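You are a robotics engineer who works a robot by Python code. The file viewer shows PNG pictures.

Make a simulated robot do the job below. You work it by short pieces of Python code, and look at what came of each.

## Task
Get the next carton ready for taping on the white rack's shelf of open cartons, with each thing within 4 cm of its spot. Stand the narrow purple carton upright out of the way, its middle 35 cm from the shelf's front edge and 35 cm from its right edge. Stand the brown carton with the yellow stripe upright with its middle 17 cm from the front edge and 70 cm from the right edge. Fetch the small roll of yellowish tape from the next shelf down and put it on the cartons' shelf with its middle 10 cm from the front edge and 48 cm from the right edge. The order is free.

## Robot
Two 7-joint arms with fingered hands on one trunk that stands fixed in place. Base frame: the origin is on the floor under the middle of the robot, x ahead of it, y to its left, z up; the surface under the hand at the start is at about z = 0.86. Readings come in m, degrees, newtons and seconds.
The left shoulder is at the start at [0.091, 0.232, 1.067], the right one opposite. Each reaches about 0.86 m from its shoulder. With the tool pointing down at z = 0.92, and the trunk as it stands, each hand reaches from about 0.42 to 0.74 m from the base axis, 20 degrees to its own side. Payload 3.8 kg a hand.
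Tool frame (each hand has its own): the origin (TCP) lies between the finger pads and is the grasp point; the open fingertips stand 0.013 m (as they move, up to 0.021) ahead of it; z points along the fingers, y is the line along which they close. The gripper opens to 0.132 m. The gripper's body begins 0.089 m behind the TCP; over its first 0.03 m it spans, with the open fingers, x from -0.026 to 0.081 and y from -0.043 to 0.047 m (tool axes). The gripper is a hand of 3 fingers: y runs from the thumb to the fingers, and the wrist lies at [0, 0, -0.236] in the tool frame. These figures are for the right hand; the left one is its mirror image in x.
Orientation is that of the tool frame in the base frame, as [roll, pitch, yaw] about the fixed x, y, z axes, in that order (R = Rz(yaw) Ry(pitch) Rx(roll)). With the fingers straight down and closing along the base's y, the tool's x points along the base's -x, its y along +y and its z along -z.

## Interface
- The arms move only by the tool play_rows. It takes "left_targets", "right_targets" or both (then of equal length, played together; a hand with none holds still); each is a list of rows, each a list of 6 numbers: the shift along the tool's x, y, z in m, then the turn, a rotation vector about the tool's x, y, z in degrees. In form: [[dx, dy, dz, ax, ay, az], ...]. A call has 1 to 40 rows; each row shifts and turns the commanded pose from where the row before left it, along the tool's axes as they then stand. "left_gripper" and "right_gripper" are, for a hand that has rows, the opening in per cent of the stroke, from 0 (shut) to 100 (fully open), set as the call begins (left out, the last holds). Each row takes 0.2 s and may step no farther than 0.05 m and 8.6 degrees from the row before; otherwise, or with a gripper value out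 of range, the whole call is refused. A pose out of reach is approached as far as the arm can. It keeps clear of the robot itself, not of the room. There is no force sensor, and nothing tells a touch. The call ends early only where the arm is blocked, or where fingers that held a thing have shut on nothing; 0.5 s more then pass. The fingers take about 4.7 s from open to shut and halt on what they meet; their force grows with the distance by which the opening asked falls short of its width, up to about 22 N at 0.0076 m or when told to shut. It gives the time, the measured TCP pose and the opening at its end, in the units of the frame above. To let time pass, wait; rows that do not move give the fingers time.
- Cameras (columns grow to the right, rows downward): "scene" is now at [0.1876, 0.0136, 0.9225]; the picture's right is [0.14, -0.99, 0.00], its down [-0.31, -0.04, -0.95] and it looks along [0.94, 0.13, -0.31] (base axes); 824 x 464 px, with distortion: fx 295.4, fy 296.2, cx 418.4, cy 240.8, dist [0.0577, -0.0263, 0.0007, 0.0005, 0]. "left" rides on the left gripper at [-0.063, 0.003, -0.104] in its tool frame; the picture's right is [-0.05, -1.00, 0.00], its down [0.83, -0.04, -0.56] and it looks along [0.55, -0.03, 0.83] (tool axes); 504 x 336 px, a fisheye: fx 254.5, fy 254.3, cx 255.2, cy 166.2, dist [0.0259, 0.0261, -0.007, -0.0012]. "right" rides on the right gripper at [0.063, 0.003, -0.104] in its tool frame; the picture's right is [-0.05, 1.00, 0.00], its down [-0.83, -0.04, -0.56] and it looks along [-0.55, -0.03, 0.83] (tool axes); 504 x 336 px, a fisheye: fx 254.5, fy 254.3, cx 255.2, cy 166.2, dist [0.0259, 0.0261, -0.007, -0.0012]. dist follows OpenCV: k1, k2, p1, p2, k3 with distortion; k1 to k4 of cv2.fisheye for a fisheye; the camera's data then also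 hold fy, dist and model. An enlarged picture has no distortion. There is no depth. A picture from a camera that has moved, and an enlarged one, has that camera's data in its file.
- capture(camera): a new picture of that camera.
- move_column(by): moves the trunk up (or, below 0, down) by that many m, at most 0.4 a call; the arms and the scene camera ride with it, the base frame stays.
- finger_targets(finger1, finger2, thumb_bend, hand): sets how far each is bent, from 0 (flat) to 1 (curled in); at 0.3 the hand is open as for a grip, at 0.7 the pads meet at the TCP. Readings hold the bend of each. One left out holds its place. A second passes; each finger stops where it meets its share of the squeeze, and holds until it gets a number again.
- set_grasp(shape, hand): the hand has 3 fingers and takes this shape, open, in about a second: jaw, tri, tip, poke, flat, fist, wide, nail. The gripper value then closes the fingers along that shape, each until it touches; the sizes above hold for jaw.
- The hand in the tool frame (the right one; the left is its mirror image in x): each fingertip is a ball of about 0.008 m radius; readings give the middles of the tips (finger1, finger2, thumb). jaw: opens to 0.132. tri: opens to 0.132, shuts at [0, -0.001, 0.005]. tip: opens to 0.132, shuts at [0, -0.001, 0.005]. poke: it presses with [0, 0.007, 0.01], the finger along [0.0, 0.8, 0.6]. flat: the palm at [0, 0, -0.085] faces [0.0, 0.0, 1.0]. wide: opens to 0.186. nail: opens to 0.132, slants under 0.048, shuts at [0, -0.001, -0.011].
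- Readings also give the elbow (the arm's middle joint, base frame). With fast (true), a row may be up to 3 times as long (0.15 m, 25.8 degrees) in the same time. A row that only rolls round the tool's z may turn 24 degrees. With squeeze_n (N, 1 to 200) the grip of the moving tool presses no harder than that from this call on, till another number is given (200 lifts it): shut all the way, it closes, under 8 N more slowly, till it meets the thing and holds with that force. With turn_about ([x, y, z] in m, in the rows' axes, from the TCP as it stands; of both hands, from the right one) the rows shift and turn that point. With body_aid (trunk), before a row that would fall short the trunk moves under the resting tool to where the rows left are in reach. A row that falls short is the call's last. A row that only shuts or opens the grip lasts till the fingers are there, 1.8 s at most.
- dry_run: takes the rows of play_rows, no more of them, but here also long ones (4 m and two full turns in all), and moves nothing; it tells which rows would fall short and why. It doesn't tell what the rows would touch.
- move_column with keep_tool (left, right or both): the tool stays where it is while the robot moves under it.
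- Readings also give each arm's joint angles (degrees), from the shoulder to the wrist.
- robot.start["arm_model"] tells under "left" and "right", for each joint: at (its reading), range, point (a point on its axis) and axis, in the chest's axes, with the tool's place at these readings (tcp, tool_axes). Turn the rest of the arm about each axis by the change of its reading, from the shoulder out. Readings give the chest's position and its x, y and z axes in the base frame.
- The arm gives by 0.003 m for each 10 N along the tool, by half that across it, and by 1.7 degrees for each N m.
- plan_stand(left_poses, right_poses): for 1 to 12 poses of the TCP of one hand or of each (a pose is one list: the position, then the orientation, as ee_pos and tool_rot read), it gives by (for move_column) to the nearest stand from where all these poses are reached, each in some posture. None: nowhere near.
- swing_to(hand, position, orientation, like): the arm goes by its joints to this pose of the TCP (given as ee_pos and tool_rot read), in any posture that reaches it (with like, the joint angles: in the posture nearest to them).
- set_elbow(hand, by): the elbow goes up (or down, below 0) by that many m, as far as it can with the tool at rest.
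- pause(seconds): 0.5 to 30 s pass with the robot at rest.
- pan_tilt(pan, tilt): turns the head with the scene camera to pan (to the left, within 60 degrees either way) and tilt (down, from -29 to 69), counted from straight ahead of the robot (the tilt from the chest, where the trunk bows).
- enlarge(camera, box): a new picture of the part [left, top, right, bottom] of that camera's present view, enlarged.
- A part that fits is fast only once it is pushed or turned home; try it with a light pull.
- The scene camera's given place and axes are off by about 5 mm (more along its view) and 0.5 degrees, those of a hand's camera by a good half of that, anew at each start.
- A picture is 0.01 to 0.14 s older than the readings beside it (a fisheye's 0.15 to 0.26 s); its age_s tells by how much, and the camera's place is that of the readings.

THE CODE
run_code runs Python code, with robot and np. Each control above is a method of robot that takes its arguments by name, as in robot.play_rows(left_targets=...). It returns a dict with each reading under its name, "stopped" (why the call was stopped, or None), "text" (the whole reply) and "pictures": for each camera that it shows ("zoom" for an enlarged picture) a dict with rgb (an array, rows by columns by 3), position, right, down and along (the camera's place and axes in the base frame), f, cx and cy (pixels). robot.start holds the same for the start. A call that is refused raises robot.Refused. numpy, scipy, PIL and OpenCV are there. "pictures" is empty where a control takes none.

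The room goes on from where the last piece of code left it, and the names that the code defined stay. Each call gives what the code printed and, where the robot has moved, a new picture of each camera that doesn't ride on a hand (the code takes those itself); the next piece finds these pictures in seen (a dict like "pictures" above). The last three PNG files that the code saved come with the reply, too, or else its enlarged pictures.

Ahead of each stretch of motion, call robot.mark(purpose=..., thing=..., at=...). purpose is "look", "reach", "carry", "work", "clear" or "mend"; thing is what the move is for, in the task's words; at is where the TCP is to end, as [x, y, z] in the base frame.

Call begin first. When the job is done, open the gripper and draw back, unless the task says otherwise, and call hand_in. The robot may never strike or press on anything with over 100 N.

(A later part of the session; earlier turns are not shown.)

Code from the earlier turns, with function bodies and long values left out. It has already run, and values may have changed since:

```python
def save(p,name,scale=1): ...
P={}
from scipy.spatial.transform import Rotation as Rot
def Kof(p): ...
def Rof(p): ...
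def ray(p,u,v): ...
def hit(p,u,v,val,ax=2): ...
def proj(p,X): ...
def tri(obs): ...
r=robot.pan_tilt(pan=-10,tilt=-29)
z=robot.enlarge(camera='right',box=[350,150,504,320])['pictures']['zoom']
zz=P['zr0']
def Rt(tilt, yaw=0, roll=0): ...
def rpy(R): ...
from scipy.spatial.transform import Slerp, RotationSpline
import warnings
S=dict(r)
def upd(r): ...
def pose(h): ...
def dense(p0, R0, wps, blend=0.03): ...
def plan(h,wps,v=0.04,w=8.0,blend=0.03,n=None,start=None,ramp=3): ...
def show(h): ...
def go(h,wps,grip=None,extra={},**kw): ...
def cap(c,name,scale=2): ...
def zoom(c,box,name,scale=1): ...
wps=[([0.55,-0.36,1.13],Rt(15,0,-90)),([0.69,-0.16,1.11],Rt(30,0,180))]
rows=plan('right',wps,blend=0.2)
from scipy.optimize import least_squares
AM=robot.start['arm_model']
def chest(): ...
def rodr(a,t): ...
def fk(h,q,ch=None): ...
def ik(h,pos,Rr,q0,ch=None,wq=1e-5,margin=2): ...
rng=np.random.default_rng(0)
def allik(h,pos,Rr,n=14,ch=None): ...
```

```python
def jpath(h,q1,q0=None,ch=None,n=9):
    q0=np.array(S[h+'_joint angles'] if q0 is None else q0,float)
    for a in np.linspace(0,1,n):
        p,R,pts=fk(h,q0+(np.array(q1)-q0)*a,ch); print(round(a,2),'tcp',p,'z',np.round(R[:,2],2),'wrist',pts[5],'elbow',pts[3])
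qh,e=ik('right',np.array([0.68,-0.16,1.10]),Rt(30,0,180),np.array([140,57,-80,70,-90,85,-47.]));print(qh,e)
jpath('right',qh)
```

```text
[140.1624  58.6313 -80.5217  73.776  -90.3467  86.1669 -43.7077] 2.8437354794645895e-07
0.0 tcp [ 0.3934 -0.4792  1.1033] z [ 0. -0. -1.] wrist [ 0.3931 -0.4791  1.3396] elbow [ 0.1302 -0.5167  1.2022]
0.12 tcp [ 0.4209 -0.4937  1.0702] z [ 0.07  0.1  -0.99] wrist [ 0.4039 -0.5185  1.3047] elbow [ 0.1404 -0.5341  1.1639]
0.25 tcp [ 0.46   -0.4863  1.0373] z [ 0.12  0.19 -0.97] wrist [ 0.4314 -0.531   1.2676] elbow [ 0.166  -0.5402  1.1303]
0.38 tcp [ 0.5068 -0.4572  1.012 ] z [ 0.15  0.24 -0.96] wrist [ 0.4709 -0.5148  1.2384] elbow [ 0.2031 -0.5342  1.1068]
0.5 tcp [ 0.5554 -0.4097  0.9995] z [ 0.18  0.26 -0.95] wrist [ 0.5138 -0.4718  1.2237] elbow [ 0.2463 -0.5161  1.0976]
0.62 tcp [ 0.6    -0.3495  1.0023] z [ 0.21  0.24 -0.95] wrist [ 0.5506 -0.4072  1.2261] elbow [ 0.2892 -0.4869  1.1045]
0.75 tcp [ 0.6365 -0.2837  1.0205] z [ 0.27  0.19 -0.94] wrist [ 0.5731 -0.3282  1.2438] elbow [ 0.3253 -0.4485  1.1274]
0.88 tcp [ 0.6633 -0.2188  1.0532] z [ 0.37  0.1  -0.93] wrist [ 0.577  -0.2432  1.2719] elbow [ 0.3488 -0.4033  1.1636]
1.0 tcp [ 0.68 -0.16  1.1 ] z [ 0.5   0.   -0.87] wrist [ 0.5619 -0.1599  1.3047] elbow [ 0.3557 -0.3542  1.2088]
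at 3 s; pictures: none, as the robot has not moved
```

```python
hp=[0.68,-0.16,1.11]
qh,e=ik('right',np.array(hp),Rt(30,0,180),qh);print(qh,e)
robot.mark(purpose="reach", thing="narrow purple carton", at=[0.72,-0.16,0.94])
r=upd(robot.swing_to(hand='right',position=hp,orientation=rpy(Rt(30,0,180)),like=[float(a) for a in qh])); show('right')
p=cap('right','r1')
print({k:v for k,v in p.items() if k!='rgb'})
```

```text
[141.0509  58.0825 -80.3176  72.1659 -89.9781  87.085  -44.6696] 1.2867622744353256e-07
t 6.7 stopped None {'ee_pos': [0.6798, -0.1596, 1.1099], 'tool_rot': [-179.9, -30.0, -0.2], 'opening': 0.1318, 'bend': [0.3, 0.3, 0.3], 'fingertips': [[0.0121, 0.0742, 0.0056], [-0.0121, 0.0741, 0.0048], [0.0002, -0.0749, 0.0042]], 'joint angles': [139.9, 57.8, -78.2, 72.1, -91.4, 88.1, -44.4], 'elbow': [0.3585, -0.35, 1.2079]} [0.0457, 0.0011, 1.0535] [-0.353, 0.128]
{'position': array([ 0.6827, -0.1629,  1.2308]), 'right': array([-0.0488, -0.9985, -0.0259]), 'down': array([-0.9969,  0.0472,  0.0628]), 'along': array([-0.0615,  0.0289, -0.9976]), 'f': 254.5, 'cx': 255.2, 'cy': 166.2, 'fy': 254.3, 'dist': array([ 0.0259,  0.0261, -0.007 , -0.0012]), 'model': 'fisheye', 'age_s': 0.17}
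at 7 s; pictures: scene, r1.png
```

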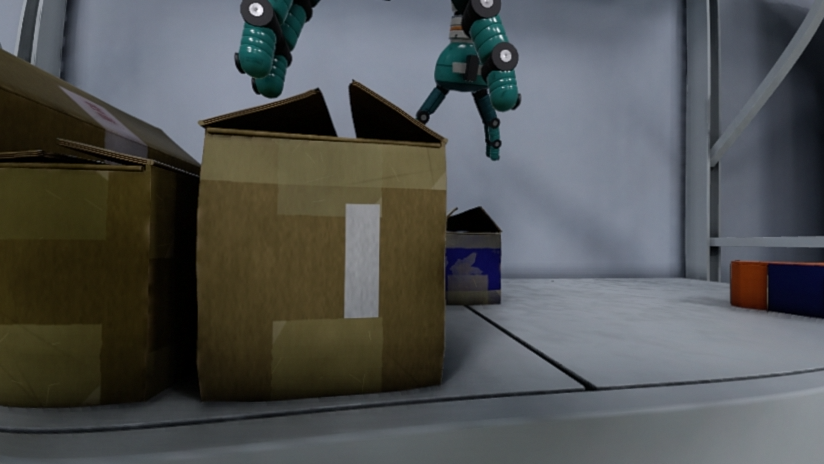

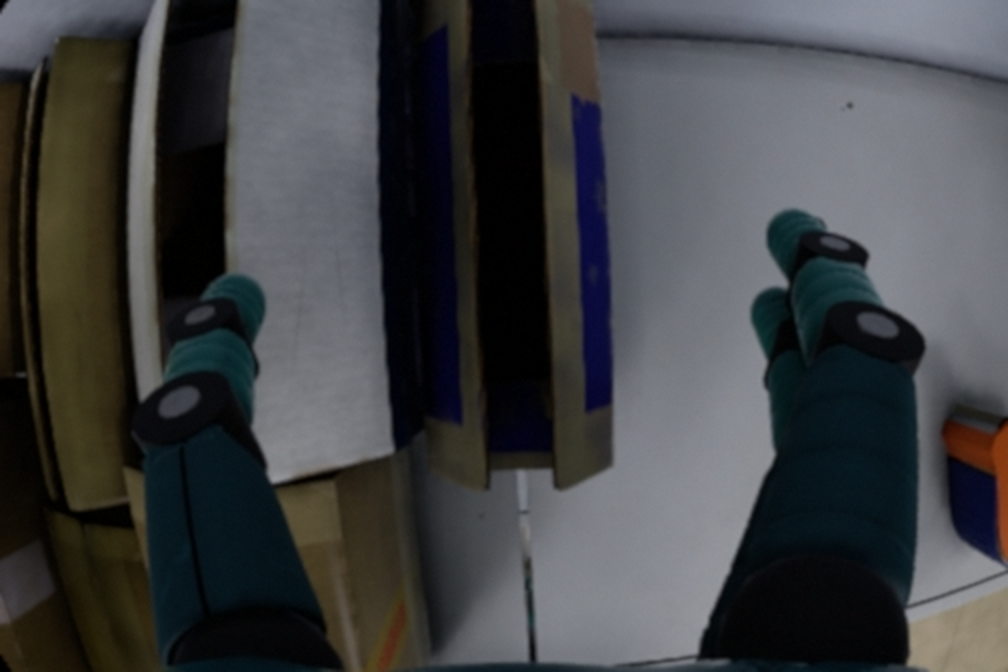

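```python
def bright(p,name,g=0.5,scale=2):
    a=(255*(p['rgb']/255.)**g).astype(np.uint8); save({'rgb':a},name+'.png',scale)
z=zoom('right',[160,150,340,270],'z1'); bright(z,'z1'); P['r1a']=z
z=zoom('right',[160,0,340,120],'z2'); bright(z,'z2'); P['r1b']=z
p=P['r1']
print('Lflap front',tri([(p,488/2,489/2),(P['s1'],558/2,143/2),(P['zs2'],369,63)]))
print('Rflap front',tri([(p,556/2,489/2),(P['s1'],620/2,146/2),(P['zs2'],450,58)]))
print('R top front',tri([(p,613/2,466/2),(P['s1'],677/2,213/2),(P['zs2'],525,147)]))
print('L top front',tri([(p,428/2,466/2),(P['s1'],502/2,200/2)]))
print('navy top front',tri([(p,424/2,432/2),(P['s1'],483/2,162/2)]))
for uv in [(612,400),(609,200),(598,60),(593,0),(424,400),(420,200),(420,10)]: print(uv,hit(p,uv[0]/2,uv[1]/2,0.966))
for uv in [(620,37),(800,48),(1000,80),(522,480),(532,660),(910,606),(1005,570)]: print(uv,hit(p,uv[0]/2,uv[1]/2,0.861))
```

```text
Lflap front (array([ 0.5936, -0.1439,  1.0008]), [array([2.1, 0.6]), array([-0.8,  0.9]), array([-2.8, -2.3])])
Rflap front (array([ 0.5921, -0.1777,  1.0029]), [array([3.7, 1.4]), array([-2. ,  1.1]), array([-3.1, -1.4])])
R top front (array([ 0.5897, -0.21  ,  0.9671]), [array([2.3, 1.1]), array([-1.5,  1.5]), array([-1.5, -2.6])])
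L top front (array([ 0.5961, -0.1091,  0.9695]), [array([1.7, 0.1]), array([-1.9, -0.4])])
navy top front (array([ 0.6212, -0.1094,  0.9914]), [array([-1.9, -0. ]), array([1.8, 0.5])])
(612, 400) [ 0.6278 -0.2075  0.966 ]
(609, 200) [ 0.7338 -0.2106  0.966 ]
(598, 60) [ 0.8151 -0.2111  0.966 ]
(593, 0) [ 0.8554 -0.212   0.966 ]
(424, 400) [ 0.6323 -0.1072  0.966 ]
(420, 200) [ 0.7391 -0.1107  0.966 ]
(420, 10) [ 0.8552 -0.1122  0.966 ]
(620, 37) [ 0.8886 -0.2498  0.861 ]
(800, 48) [ 0.8902 -0.4098  0.861 ]
(1000, 80) [ 0.8985 -0.6732  0.861 ]
(522, 480) [ 0.5469 -0.1555  0.861 ]
(532, 660) [ 0.3725 -0.157   0.861 ]
(910, 606) [ 0.3607 -0.5464  0.861 ]
(1005, 570) [ 0.3642 -0.6983  0.861 ]
at 7 s; pictures: z1.png, z2.png
```

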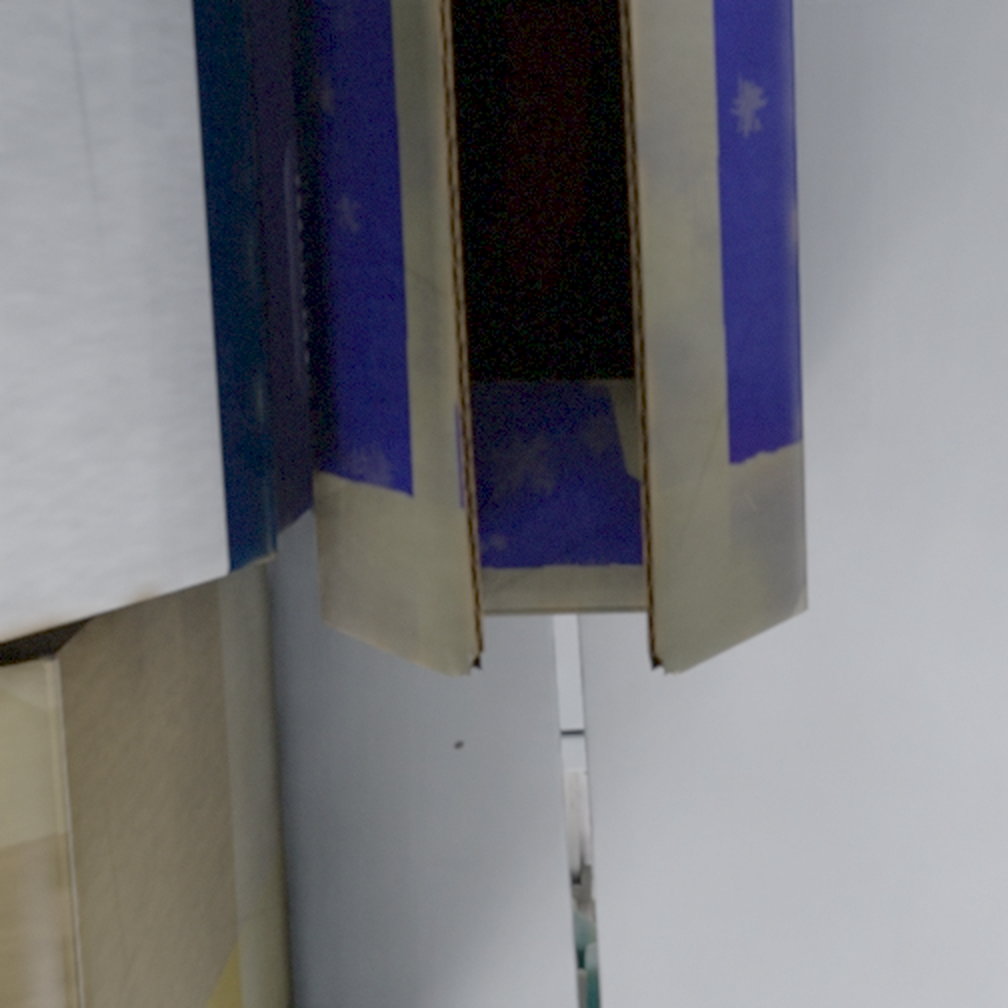

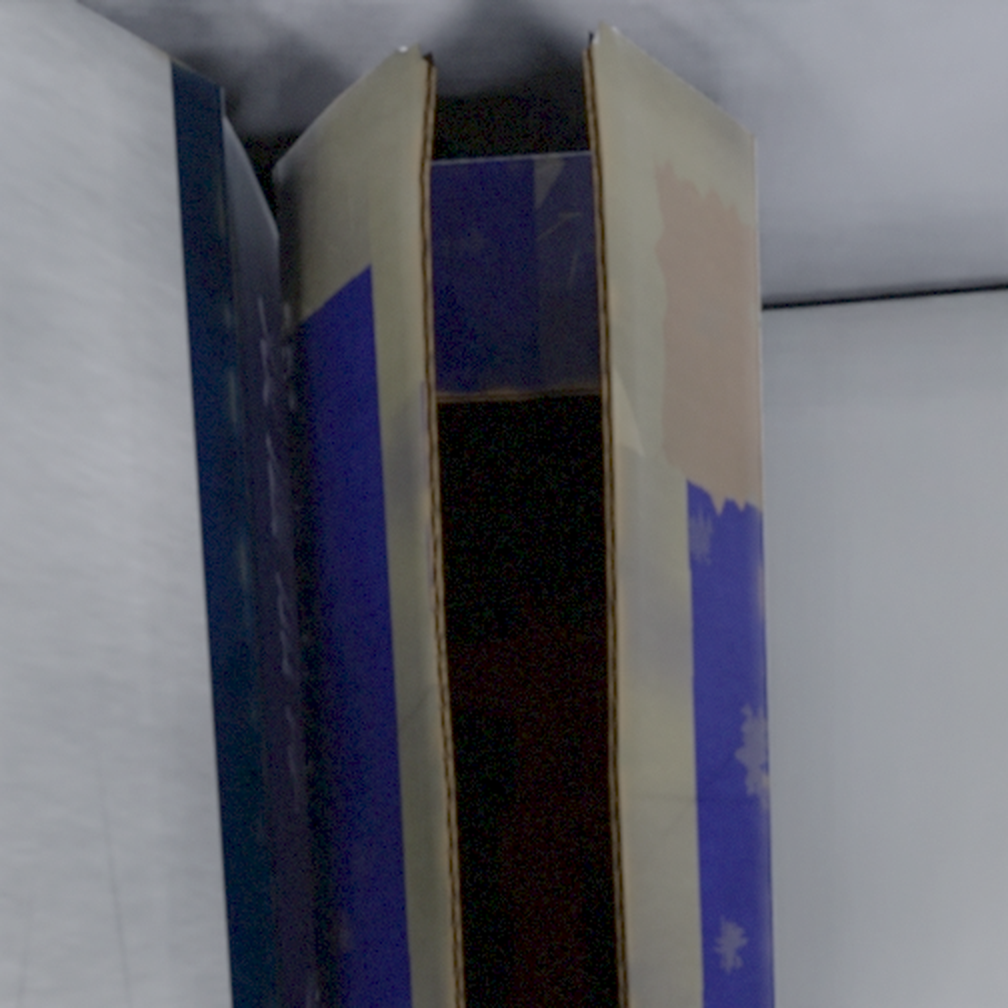

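```python
a=P['r1a'];b=P['r1b']
print('navy FR top',tri([(a,275/2,558/2),(P['s1'],483/2,162/2),(P['zr1'],650/2,343/2)]),hit(a,275/2,558/2,0.988))
print('navy BR top',hit(b,222/2,90/2,0.988))
print('purple FL',tri([(a,322/2,622/2),(P['s1'],502/2,200/2),(P['zr1'],614/2,272/2)]))
for n,p,u,v in [('FL',a,322,622),('FR',a,807,608),('Fmid',a,560,613),('BL',b,274,172),('BR',b,756,138),('Bmid',b,510,158)]: print(n,hit(p,u/2,v/2,0.967))
print('brown BR top',tri([(a,58/2,658/2),(P['zr1'],824/2,376/2)]),hit(a,58/2,658/2,1.015))
print('dispenser')
print(tri([(P['right0'],428/2,366/2),(P['r1'],1002/2,425/2),(P['s1'],1046/2,284/2),(P['s2'],1462/2,521/2)]))
for uv in [(428,366),(405,376),(408,320),(302,184),(216,250),(280,322)]: print(uv,hit(P['right0'],uv[0]/2,uv[1]/2,0.918))
for uv in [(441,305),(422,278),(335,155)]: print(uv,hit(P['right0'],uv[0]/2,uv[1]/2,0.861))
for uv in [(943,425),(950,408),(947,480),(957,525)]: print('r1',uv,hit(P['r1'],uv[0]/2,uv[1]/2,0.861))
z=zoom('right',[420,170,504,320],'r1c',2)
```

```text
navy FR top (array([ 0.6069, -0.1035,  0.9864]), [array([ 2.2, 11.8]), array([-1.9,  2.8]), array([-2.3,  4.9])]) [ 0.612  -0.1033  0.988 ]
navy BR top [ 0.8651 -0.104   0.988 ]
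purple FL (array([ 0.5874, -0.1077,  0.9652]), [array([2.8, 9. ]), array([-1.5,  2.8]), array([-0.7,  4.3])])
FL [ 0.5919 -0.1071  0.967 ]
FR [ 0.5909 -0.2077  0.967 ]
Fmid [ 0.5919 -0.1568  0.967 ]
BL [ 0.8634 -0.1089  0.967 ]
BR [ 0.8635 -0.2116  0.967 ]
Bmid [ 0.8629 -0.1595  0.967 ]
brown BR top (array([ 0.599 , -0.0658,  1.0062]), [array([-5. ,  5.1]), array([-5.,  0.])]) [ 0.604  -0.0714  1.015 ]
dispenser
(array([ 0.5566, -0.5563,  0.9223]), [array([-5.5,  5.7]), array([-3.2,  6. ]), array([-2. ,  1.7]), array([-2.6,  0.6])])
(428, 366) [ 0.5497 -0.5475  0.918 ]
(405, 376) [ 0.5582 -0.5662  0.918 ]
(408, 320) [ 0.5098 -0.5556  0.918 ]
(302, 184) [ 0.4076 -0.6077  0.918 ]
(216, 250) [ 0.4448 -0.684   0.918 ]
(280, 322) [ 0.5057 -0.6514  0.918 ]
(441, 305) [ 0.5327 -0.5422  0.861 ]
(422, 278) [ 0.5075 -0.554   0.861 ]
(335, 155) [ 0.4045 -0.6039  0.861 ]
r1 (943, 425) [ 0.5546 -0.5504  0.861 ]
r1 (950, 408) [ 0.5699 -0.5584  0.861 ]
r1 (947, 480) [ 0.4977 -0.5654  0.861 ]
r1 (957, 525) [ 0.4443 -0.5922  0.861 ]
at 7 s; pictures: r1c.png
```

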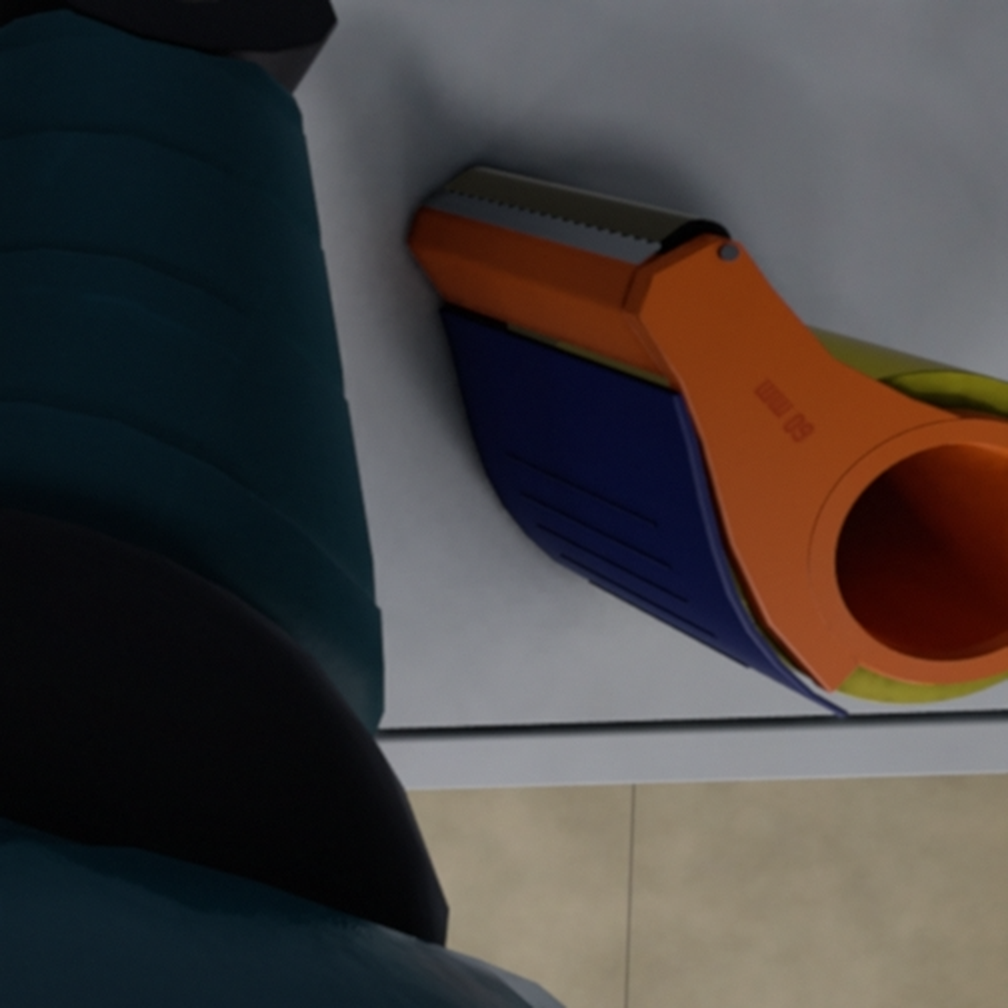

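```python
Rg=Rt(35,11,180); zt=Rg.as_matrix()[:,2]
mid=np.array([0.608,-0.1575,0.942]); G=mid-0.011*zt
pre=G-0.04*zt; print(G,pre)
wps=[([0.59,-0.164,1.06],Rt(34,9,180)),(pre,Rg)]
print(robot.dry_run(right_targets=plan('right',wps+[(G,Rg),(G+[-0.02,-0.06,0],Rg),([0.555,-0.465,G[2]],Rt(35,-9,180))]))['text'])
rows=plan('right',wps,v=0.03)
d=robot.dry_run(right_targets=rows); print(d['text'])
if 'fall short' not in d['text']:
    robot.mark(purpose="reach", thing="narrow purple carton", at=[float(a) for a in G])
    go('right',wps,grip=91,v=0.03)
    p=cap('right','r2'); bright(p,'r2',0.6)
    z=zoom('right',[70,60,250,200],'r2a'); bright(z,'r2a')
```

```text
[ 0.6018 -0.1587  0.951 ] [ 0.5793 -0.1631  0.9838]
every row is in reach
right fingertips at the last pose, as now bent (base frame): [[0.557, -0.541, 0.954], [0.537, -0.538, 0.94], [0.57, -0.392, 0.948]]
every row is in reach
right fingertips at the last pose, as now bent (base frame): [[0.606, -0.234, 0.987], [0.587, -0.238, 0.973], [0.567, -0.09, 0.98]]
t 8.8 stopped None {'ee_pos': [0.5797, -0.1662, 0.9832], 'tool_rot': [179.8, -34.7, 11.1], 'opening': 0.1199, 'bend': [0.34, 0.34, 0.34], 'fingertips': [[0.0125, 0.0674, 0.0058], [-0.0116, 0.0675, 0.0054], [-0.0003, -0.0691, 0.0048]], 'joint angles': [127.3, 77.9, -78.4, 116.9, -100.2, 73.2, -29.3], 'elbow': [0.308, -0.4563, 1.158]} [0.0459, 0.0008, 1.0534] [-0.353, 0.128]
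at 9 s; pictures: scene, r2.png, r2a.png
```

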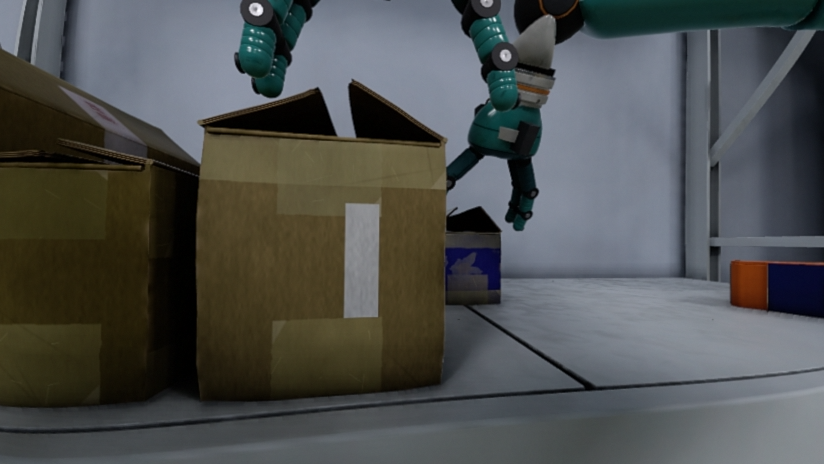

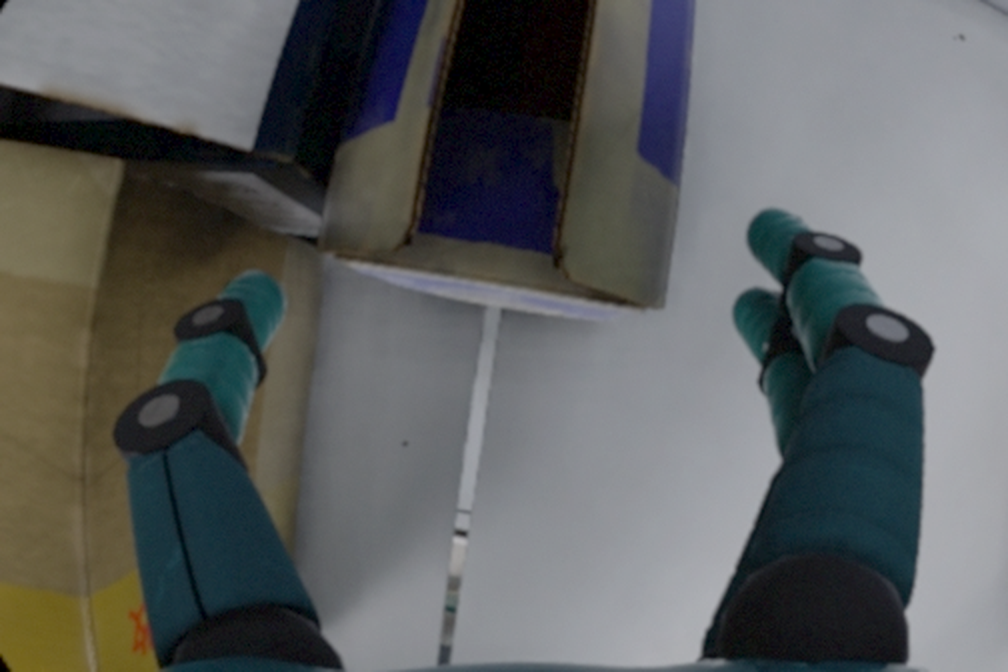

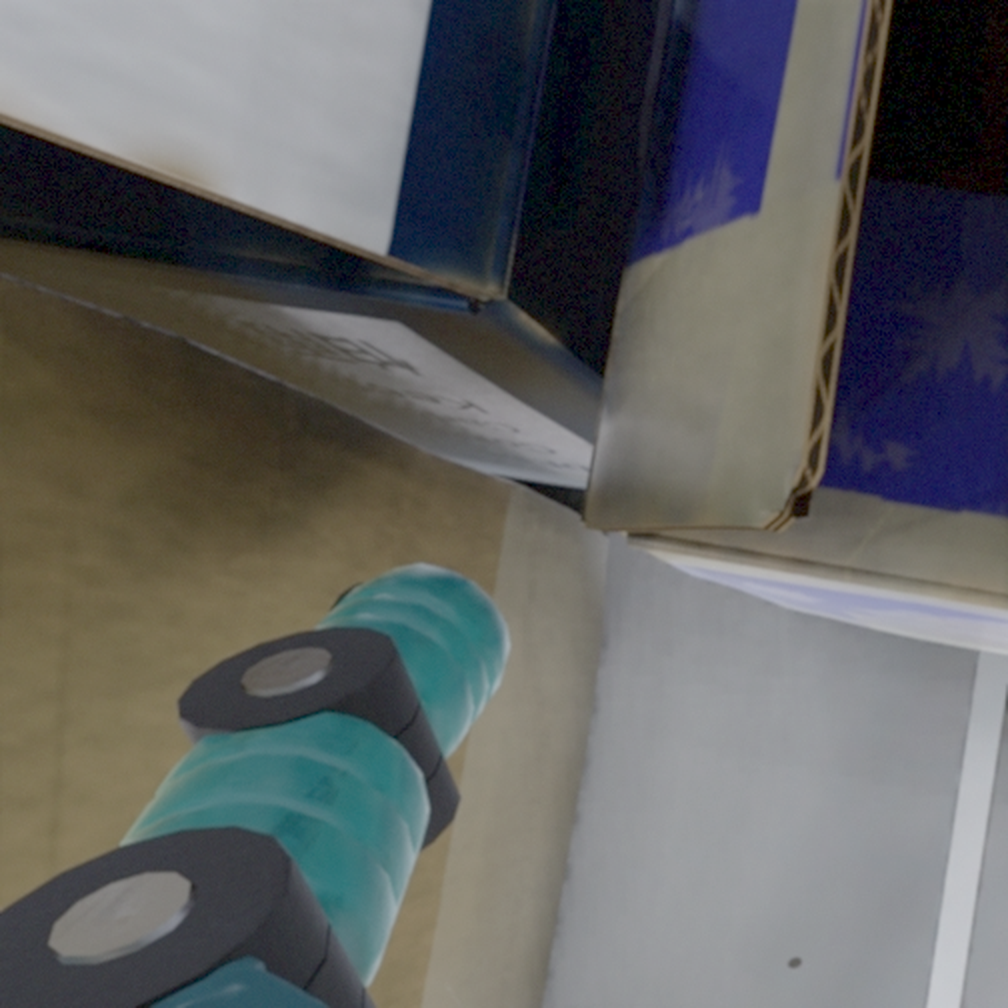

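```python
r=robot.capture(camera='right'); print([k for k in r.keys()]); print(r['text'][:900])
a=P['r1a'];c=P['r2a'];p=P['r2']
print(c['position'],p['position'],r['pictures']['right']['position'])
print('navy',tri([(a,275/2,558/2),(c,500/2,299/2)]))
print('FL',tri([(a,322/2,622/2),(c,584/2,524/2)]))
print('FR',tri([(a,807/2,608/2),(p,665/2,307/2)]))
print('Lflap',tri([(a,480/2,668/2),(c,806/2,516/2)]))
print('dot',tri([(a,459/2,745/2),(c,795/2,963/2)]))
print('brown BR',tri([(a,58/2,658/2),(p,124/2,160/2)]))
def tips(h):
    p0,R0=pose(h); return p0+R0.apply(np.array(S[h+'_fingertips']))
T=tips('right');print(T); print(proj(c,T)*2,proj(p,T)*2)
```

```text
['stopped', 'text', 'taken', 'pictures']
taken
[ 0.5715 -0.1695  1.1048] [ 0.5715 -0.1695  1.1048] [ 0.5715 -0.1695  1.1048]
navy (array([ 0.6098, -0.101 ,  0.982 ]), [array([-1.9,  1.3]), array([ 3.9, -0.7])])
FL (array([ 0.5889, -0.1047,  0.9601]), [array([-2.3,  1.6]), array([ 4.3, -1.1])])
FR (array([ 0.5874, -0.2095,  0.957 ]), [array([0.2, 0.1]), array([-0.1, -0. ])])
Lflap (array([ 0.5894, -0.1408,  0.9898]), [array([-1.9,  0.8]), array([ 3.8, -0.4])])
dot (array([ 0.5091, -0.119 ,  0.8461]), [array([-3.6,  2.3]), array([ 5.3, -1.7])])
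brown BR (array([ 0.6008, -0.0678,  1.009 ]), [array([-2.8,  2.9]), array([ 2.2, -1.1])])
[[ 0.6059 -0.2298  0.9857]
 [ 0.5862 -0.2337  0.9724]
 [ 0.569  -0.0979  0.9789]]
[[1674.6747  490.465 ]
 [1621.5472  685.0021]
 [ 439.4285  655.0084]] [[776.8744 241.312 ]
 [760.1831 321.5042]
 [260.6539 308.8488]]
at 9 s; pictures: none, as the robot has not moved
```

```python
p0,R0=pose('right')
G=p0+[0.029,0.006,-0.041]
go('right',[(p0+[0.009,0.005,-0.013],R0),(G,R0)],v=0.02,ramp=2,blend=0.01)
print(tips('right'))
p=cap('right','r3'); bright(p,'r3',0.6)
z=zoom('right',[70,90,220,210],'r3a'); bright(z,'r3a')
```

```text
t 10.1 stopped None {'ee_pos': [0.6079, -0.159, 0.944], 'tool_rot': [179.8, -34.6, 11.0], 'opening': 0.1199, 'bend': [0.34, 0.34, 0.34], 'fingertips': [[0.0125, 0.0674, 0.0058], [-0.0116, 0.0675, 0.0054], [-0.0003, -0.0691, 0.0048]], 'joint angles': [122.5, 74.0, -80.1, 112.5, -105.4, 69.1, -29.5], 'elbow': [0.3301, -0.4403, 1.1394]} [0.0457, 0.0009, 1.0534] [-0.353, 0.128]
[[ 0.634  -0.2226  0.9465]
 [ 0.6143 -0.2265  0.9332]
 [ 0.5973 -0.0907  0.9397]]
at 10 s; pictures: scene, r3.png, r3a.png
```

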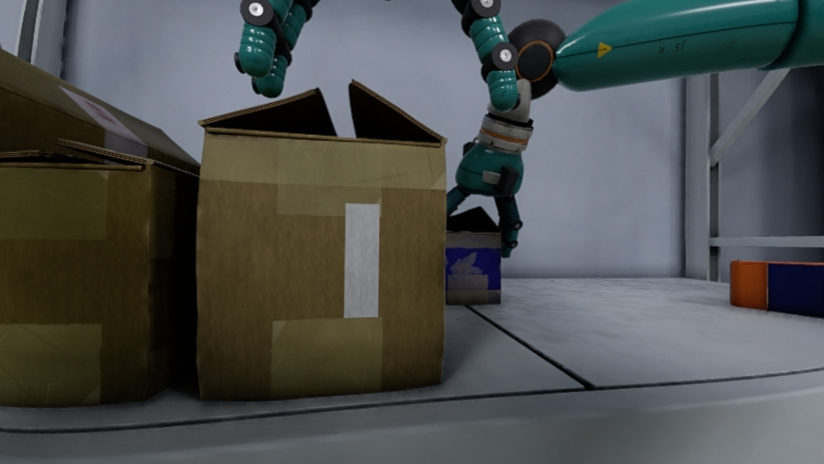

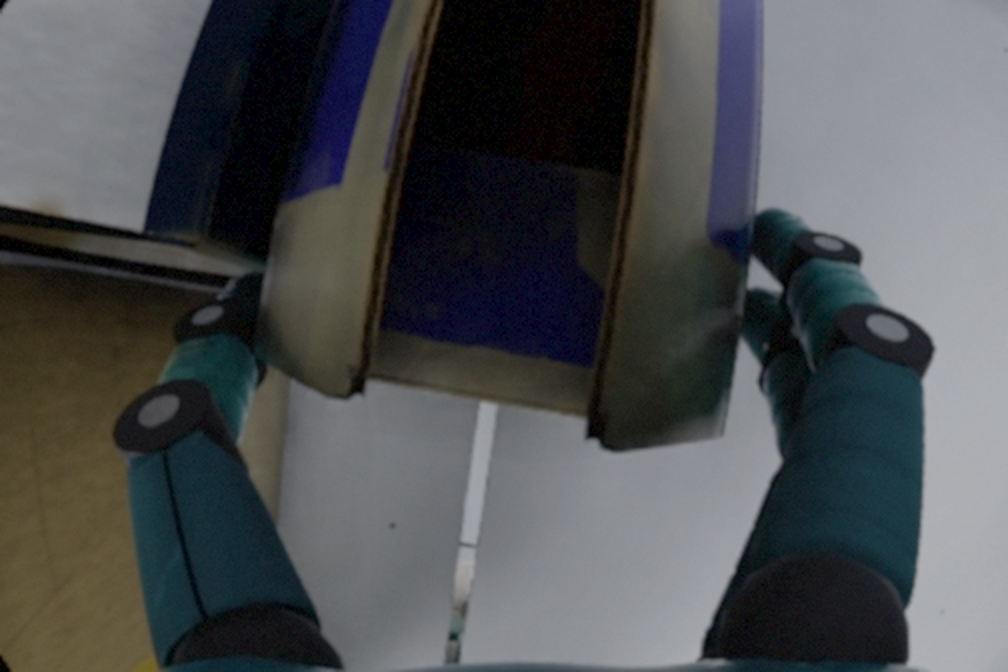

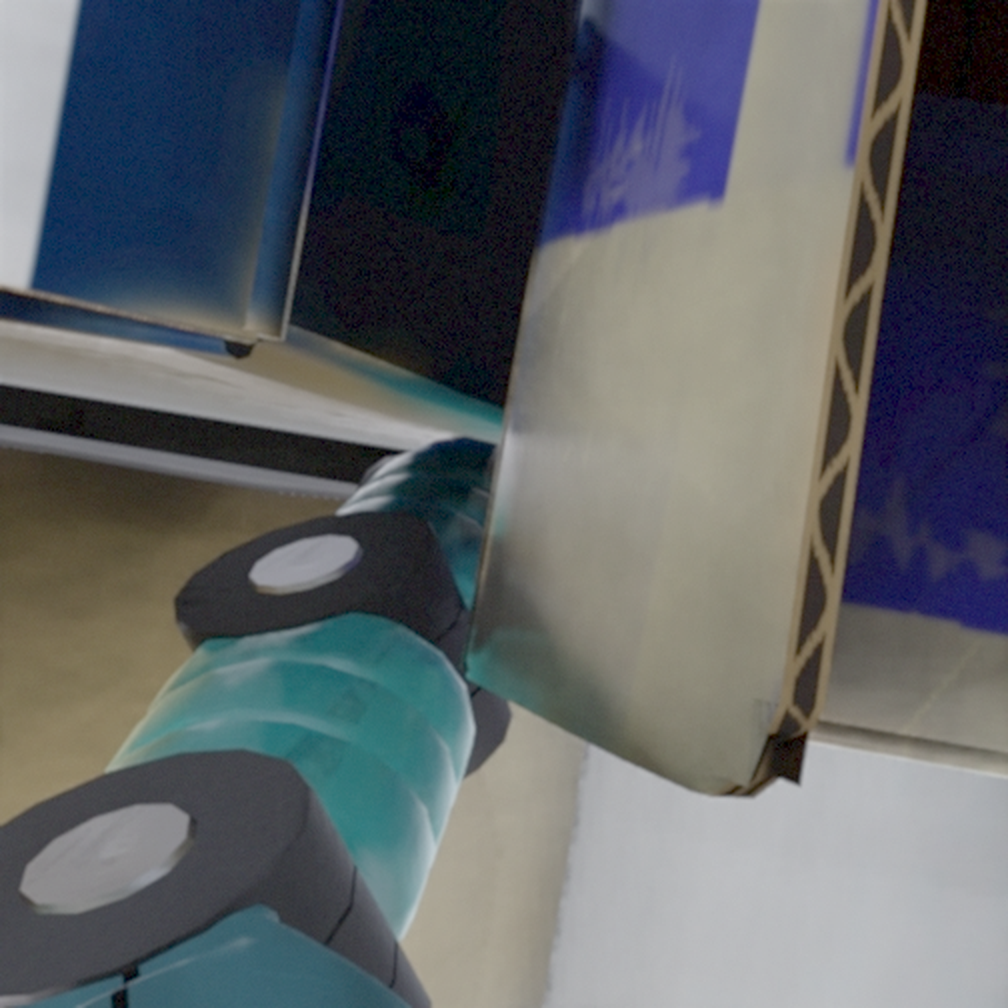

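```python
r=upd(robot.play_rows(right_targets=[[0]*6],right_gripper=0,squeeze_n=16)); show('right'); print(r['text'].split('head pan')[-1]); print(tips('right'))
p=cap('right','r4'); bright(p,'r4',0.6)
if 0.09<S['right_opening']<0.112:
    robot.mark(purpose="carry", thing="narrow purple carton", at=[0.56,-0.465,0.945])
    p0,R0=pose('right'); Gp=(p0,R0)
    go('right',[(p0+[-0.02,-0.06,0.002],R0)],v=0.025,ramp=2)
    print(tips('right'))
    p=cap('right','r5'); bright(p,'r5',0.6)
```

```text
t 11.9 stopped None {'ee_pos': [0.6082, -0.1586, 0.9441], 'tool_rot': [179.7, -34.7, 11.1], 'opening': 0.1019, 'bend': [0.38, 0.4, 0.39], 'fingertips': [[0.0116, 0.0609, 0.0053], [-0.0123, 0.0564, 0.0053], [0.0004, -0.0568, 0.005]], 'joint angles': [122.6, 73.9, -80.2, 112.5, -105.6, 69.3, -29.3], 'elbow': [0.328, -0.4415, 1.142]} [0.0458, 0.0009, 1.0534] [-0.353, 0.128]
, tilt: [-9.9, 0.0]
[[ 0.6321 -0.216   0.9466]
 [ 0.6119 -0.2154  0.933 ]
 [ 0.6006 -0.1022  0.94  ]]
t 13.4 stopped None {'ee_pos': [0.5884, -0.2189, 0.9448], 'tool_rot': [179.8, -34.5, 11.1], 'opening': 0.1012, 'bend': [0.38, 0.41, 0.4], 'fingertips': [[0.0116, 0.0609, 0.0053], [-0.0123, 0.0564, 0.0053], [0.0001, -0.0571, 0.0034]], 'joint angles': [121.4, 85.0, -80.7, 117.6, -102.8, 65.7, -35.1], 'elbow': [0.2818, -0.4827, 1.1444]} [0.0458, 0.0009, 1.0534] [-0.353, 0.128]
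[[ 0.6123 -0.2763  0.9472]
 [ 0.5922 -0.2757  0.9336]
 [ 0.5795 -0.1625  0.9419]]
at 13 s; pictures: scene, r4.png, r5.png
```

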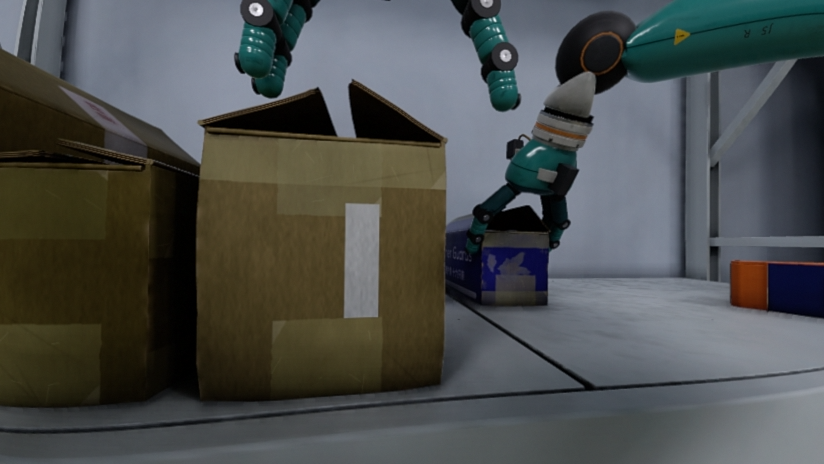

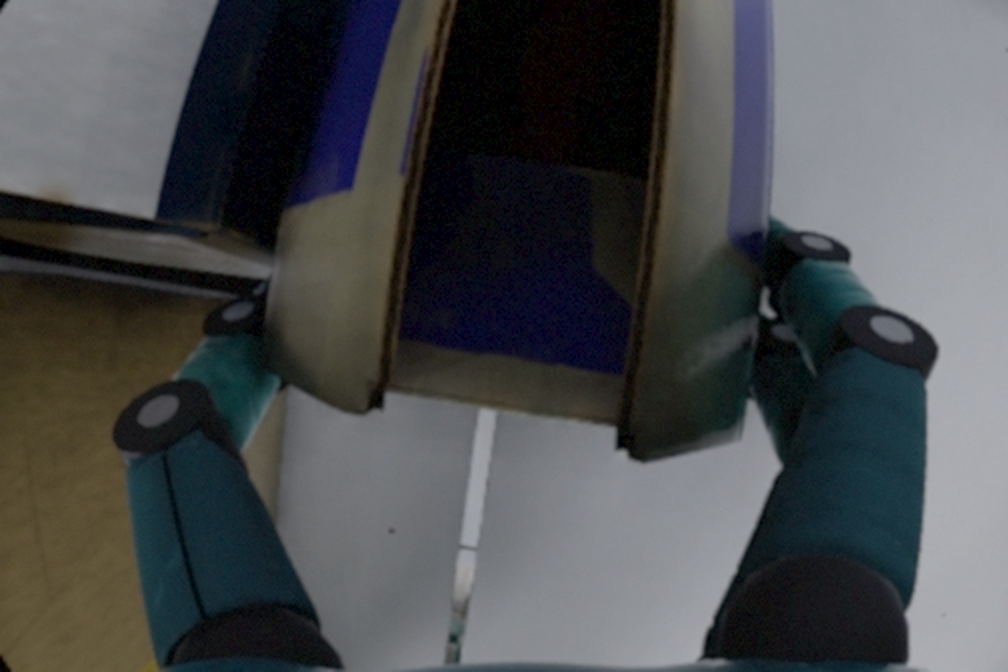

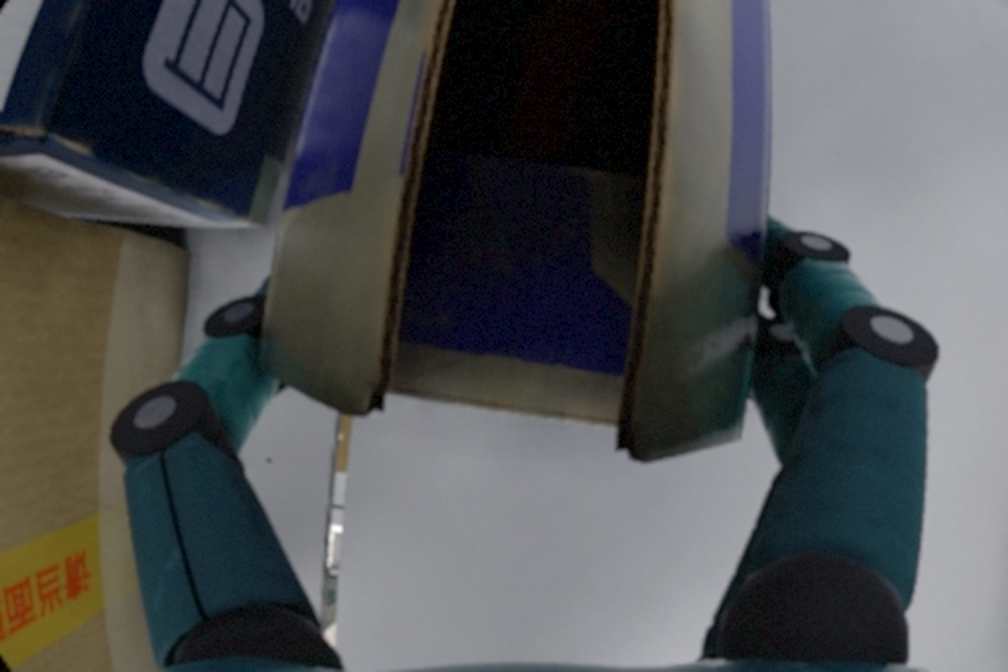

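```python
p0,R0=pose('right')
Rz=lambda a:Rot.from_euler('z',a,degrees=True)
wps=[([0.573,-0.36,0.945],Rz(-13)*R0),([0.567,-0.466,0.9445],Rz(-20)*R0)]
rows=plan('right',wps,v=0.025,blend=0.08)
d=robot.dry_run(right_targets=rows); print(d['text'])
if 'fall short' not in d['text']:
    robot.mark(purpose="carry", thing="narrow purple carton", at=[0.567,-0.466,0.9445])
    go('right',wps,v=0.025,blend=0.08)
    print(tips('right'))
    p=cap('right','r6'); bright(p,'r6',0.7)
    z=zoom('scene',[520,150,824,330],'s3z',1.5)
```

```text
every row is in reach
right fingertips at the last pose, as now bent (base frame): [[0.571, -0.527, 0.946], [0.553, -0.52, 0.933], [0.579, -0.409, 0.94]]
t 16.3 stopped None {'ee_pos': [0.5671, -0.465, 0.9437], 'tool_rot': [-179.8, -35.2, -8.8], 'opening': 0.1009, 'bend': [0.38, 0.41, 0.4], 'fingertips': [[0.0121, 0.0602, 0.0051], [-0.0122, 0.0564, 0.0053], [-0.0005, -0.0578, 0.0035]], 'joint angles': [110.3, 110.4, -79.0, 109.1, -95.9, 58.3, -50.5], 'elbow': [0.1493, -0.5401, 1.1468]} [0.0457, 0.0011, 1.0534] [-0.353, 0.128]
[[ 0.5707 -0.5265  0.9463]
 [ 0.5518 -0.5197  0.9322]
 [ 0.5774 -0.4081  0.9407]]
at 16 s; pictures: scene, r6.png, s3z.png
```

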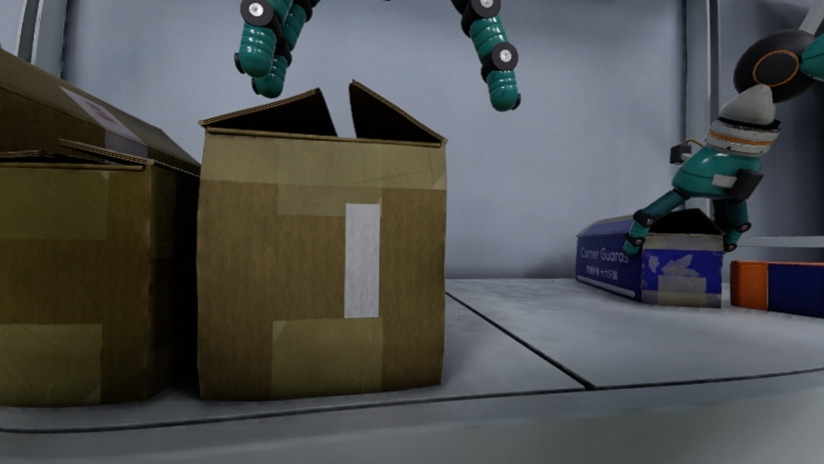

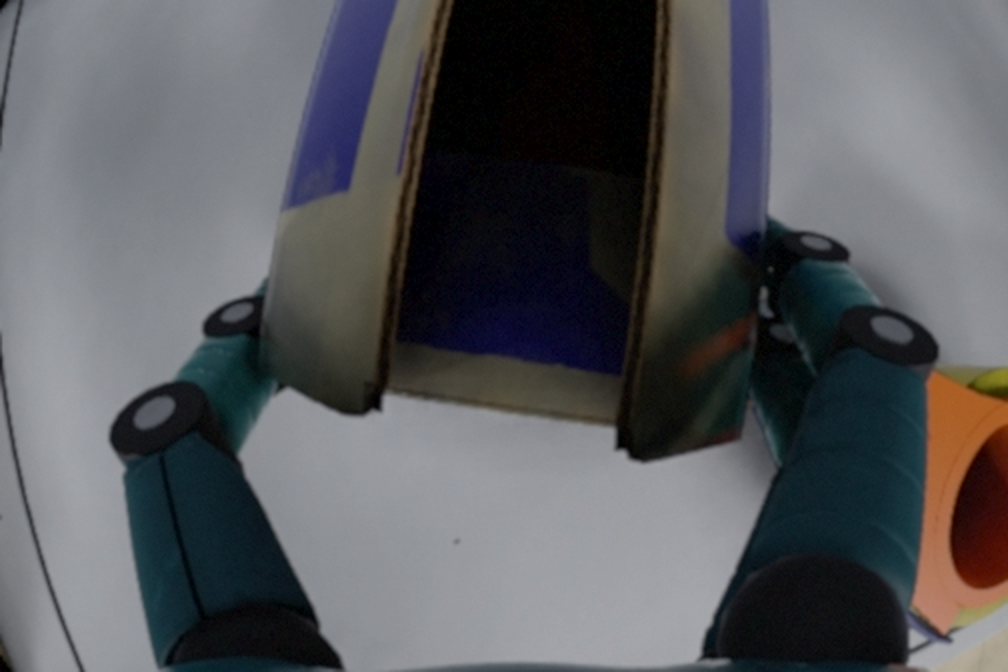

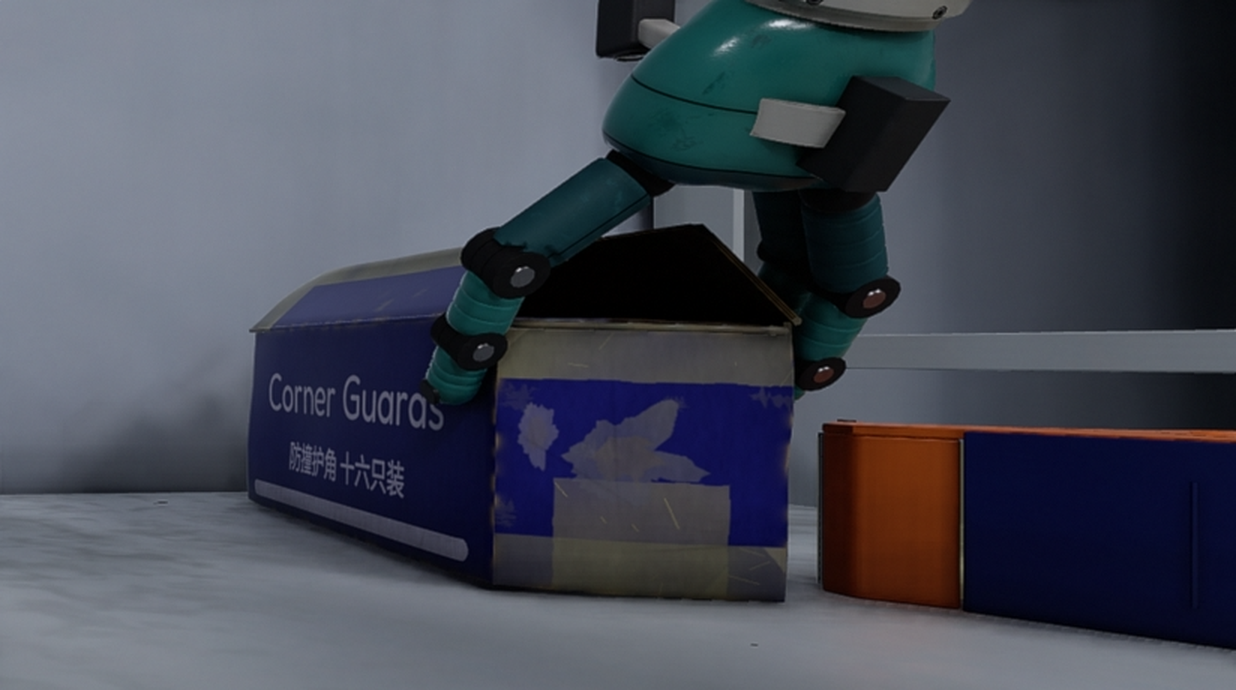

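```python
p0,R0=pose('right'); zt=R0.as_matrix()[:,2]
end=np.array([0.47,-0.465,1.06])
wps=[(p0-0.04*zt+[0,0,0.01],R0),(end,R0)]
d=robot.dry_run(right_targets=plan('right',wps)); print(d['text'])
if 'fall short' not in d['text']:
    robot.mark(purpose="clear", thing="narrow purple carton", at=[float(a) for a in end])
    upd(robot.play_rows(right_targets=[[0]*6],right_gripper=92)); show('right')
    go('right',wps,grip=100,v=0.035)
    p=cap('right','r7'); bright(p,'r7',0.7)
    P['s3']=robot.capture(camera='scene')['pictures']['scene']
    robot.mark(purpose="look", thing="small roll of yellowish tape", at=[float(a) for a in end])
    upd(robot.pan_tilt(pan=-10,tilt=50))
    p=cap('scene','s4')
```

```text
every row is in reach
right fingertips at the last pose, as now bent (base frame): [[0.475, -0.526, 1.063], [0.456, -0.519, 1.049], [0.483, -0.408, 1.057]]
t 17.7 stopped None {'ee_pos': [0.5687, -0.4666, 0.9431], 'tool_rot': [-179.9, -35.0, -9.0], 'opening': 0.1215, 'bend': [0.33, 0.33, 0.33], 'fingertips': [[0.0121, 0.0695, 0.0055], [-0.0124, 0.0688, 0.0053], [0.0002, -0.07, 0.0039]], 'joint angles': [110.2, 110.3, -79.0, 109.0, -96.1, 58.3, -50.3], 'elbow': [0.1509, -0.5423, 1.1425]} [0.0458, 0.0009, 1.0534] [-0.353, 0.128]
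t 19.6 stopped None {'ee_pos': [0.4694, -0.4641, 1.0584], 'tool_rot': [-179.9, -35.0, -9.0], 'opening': 0.1321, 'bend': [0.3, 0.3, 0.3], 'fingertips': [[0.0125, 0.074, 0.0048], [-0.0118, 0.0729, 0.0049], [0.0003, -0.075, 0.0039]], 'joint angles': [125.8, 123.5, -71.2, 117.3, -84.0, 79.3, -55.9], 'elbow': [0.0746, -0.5447, 1.1461]} [0.0457, 0.0009, 1.0537] [-0.353, 0.128]
at 21 s; pictures: scene, r7.png, s4.png
```

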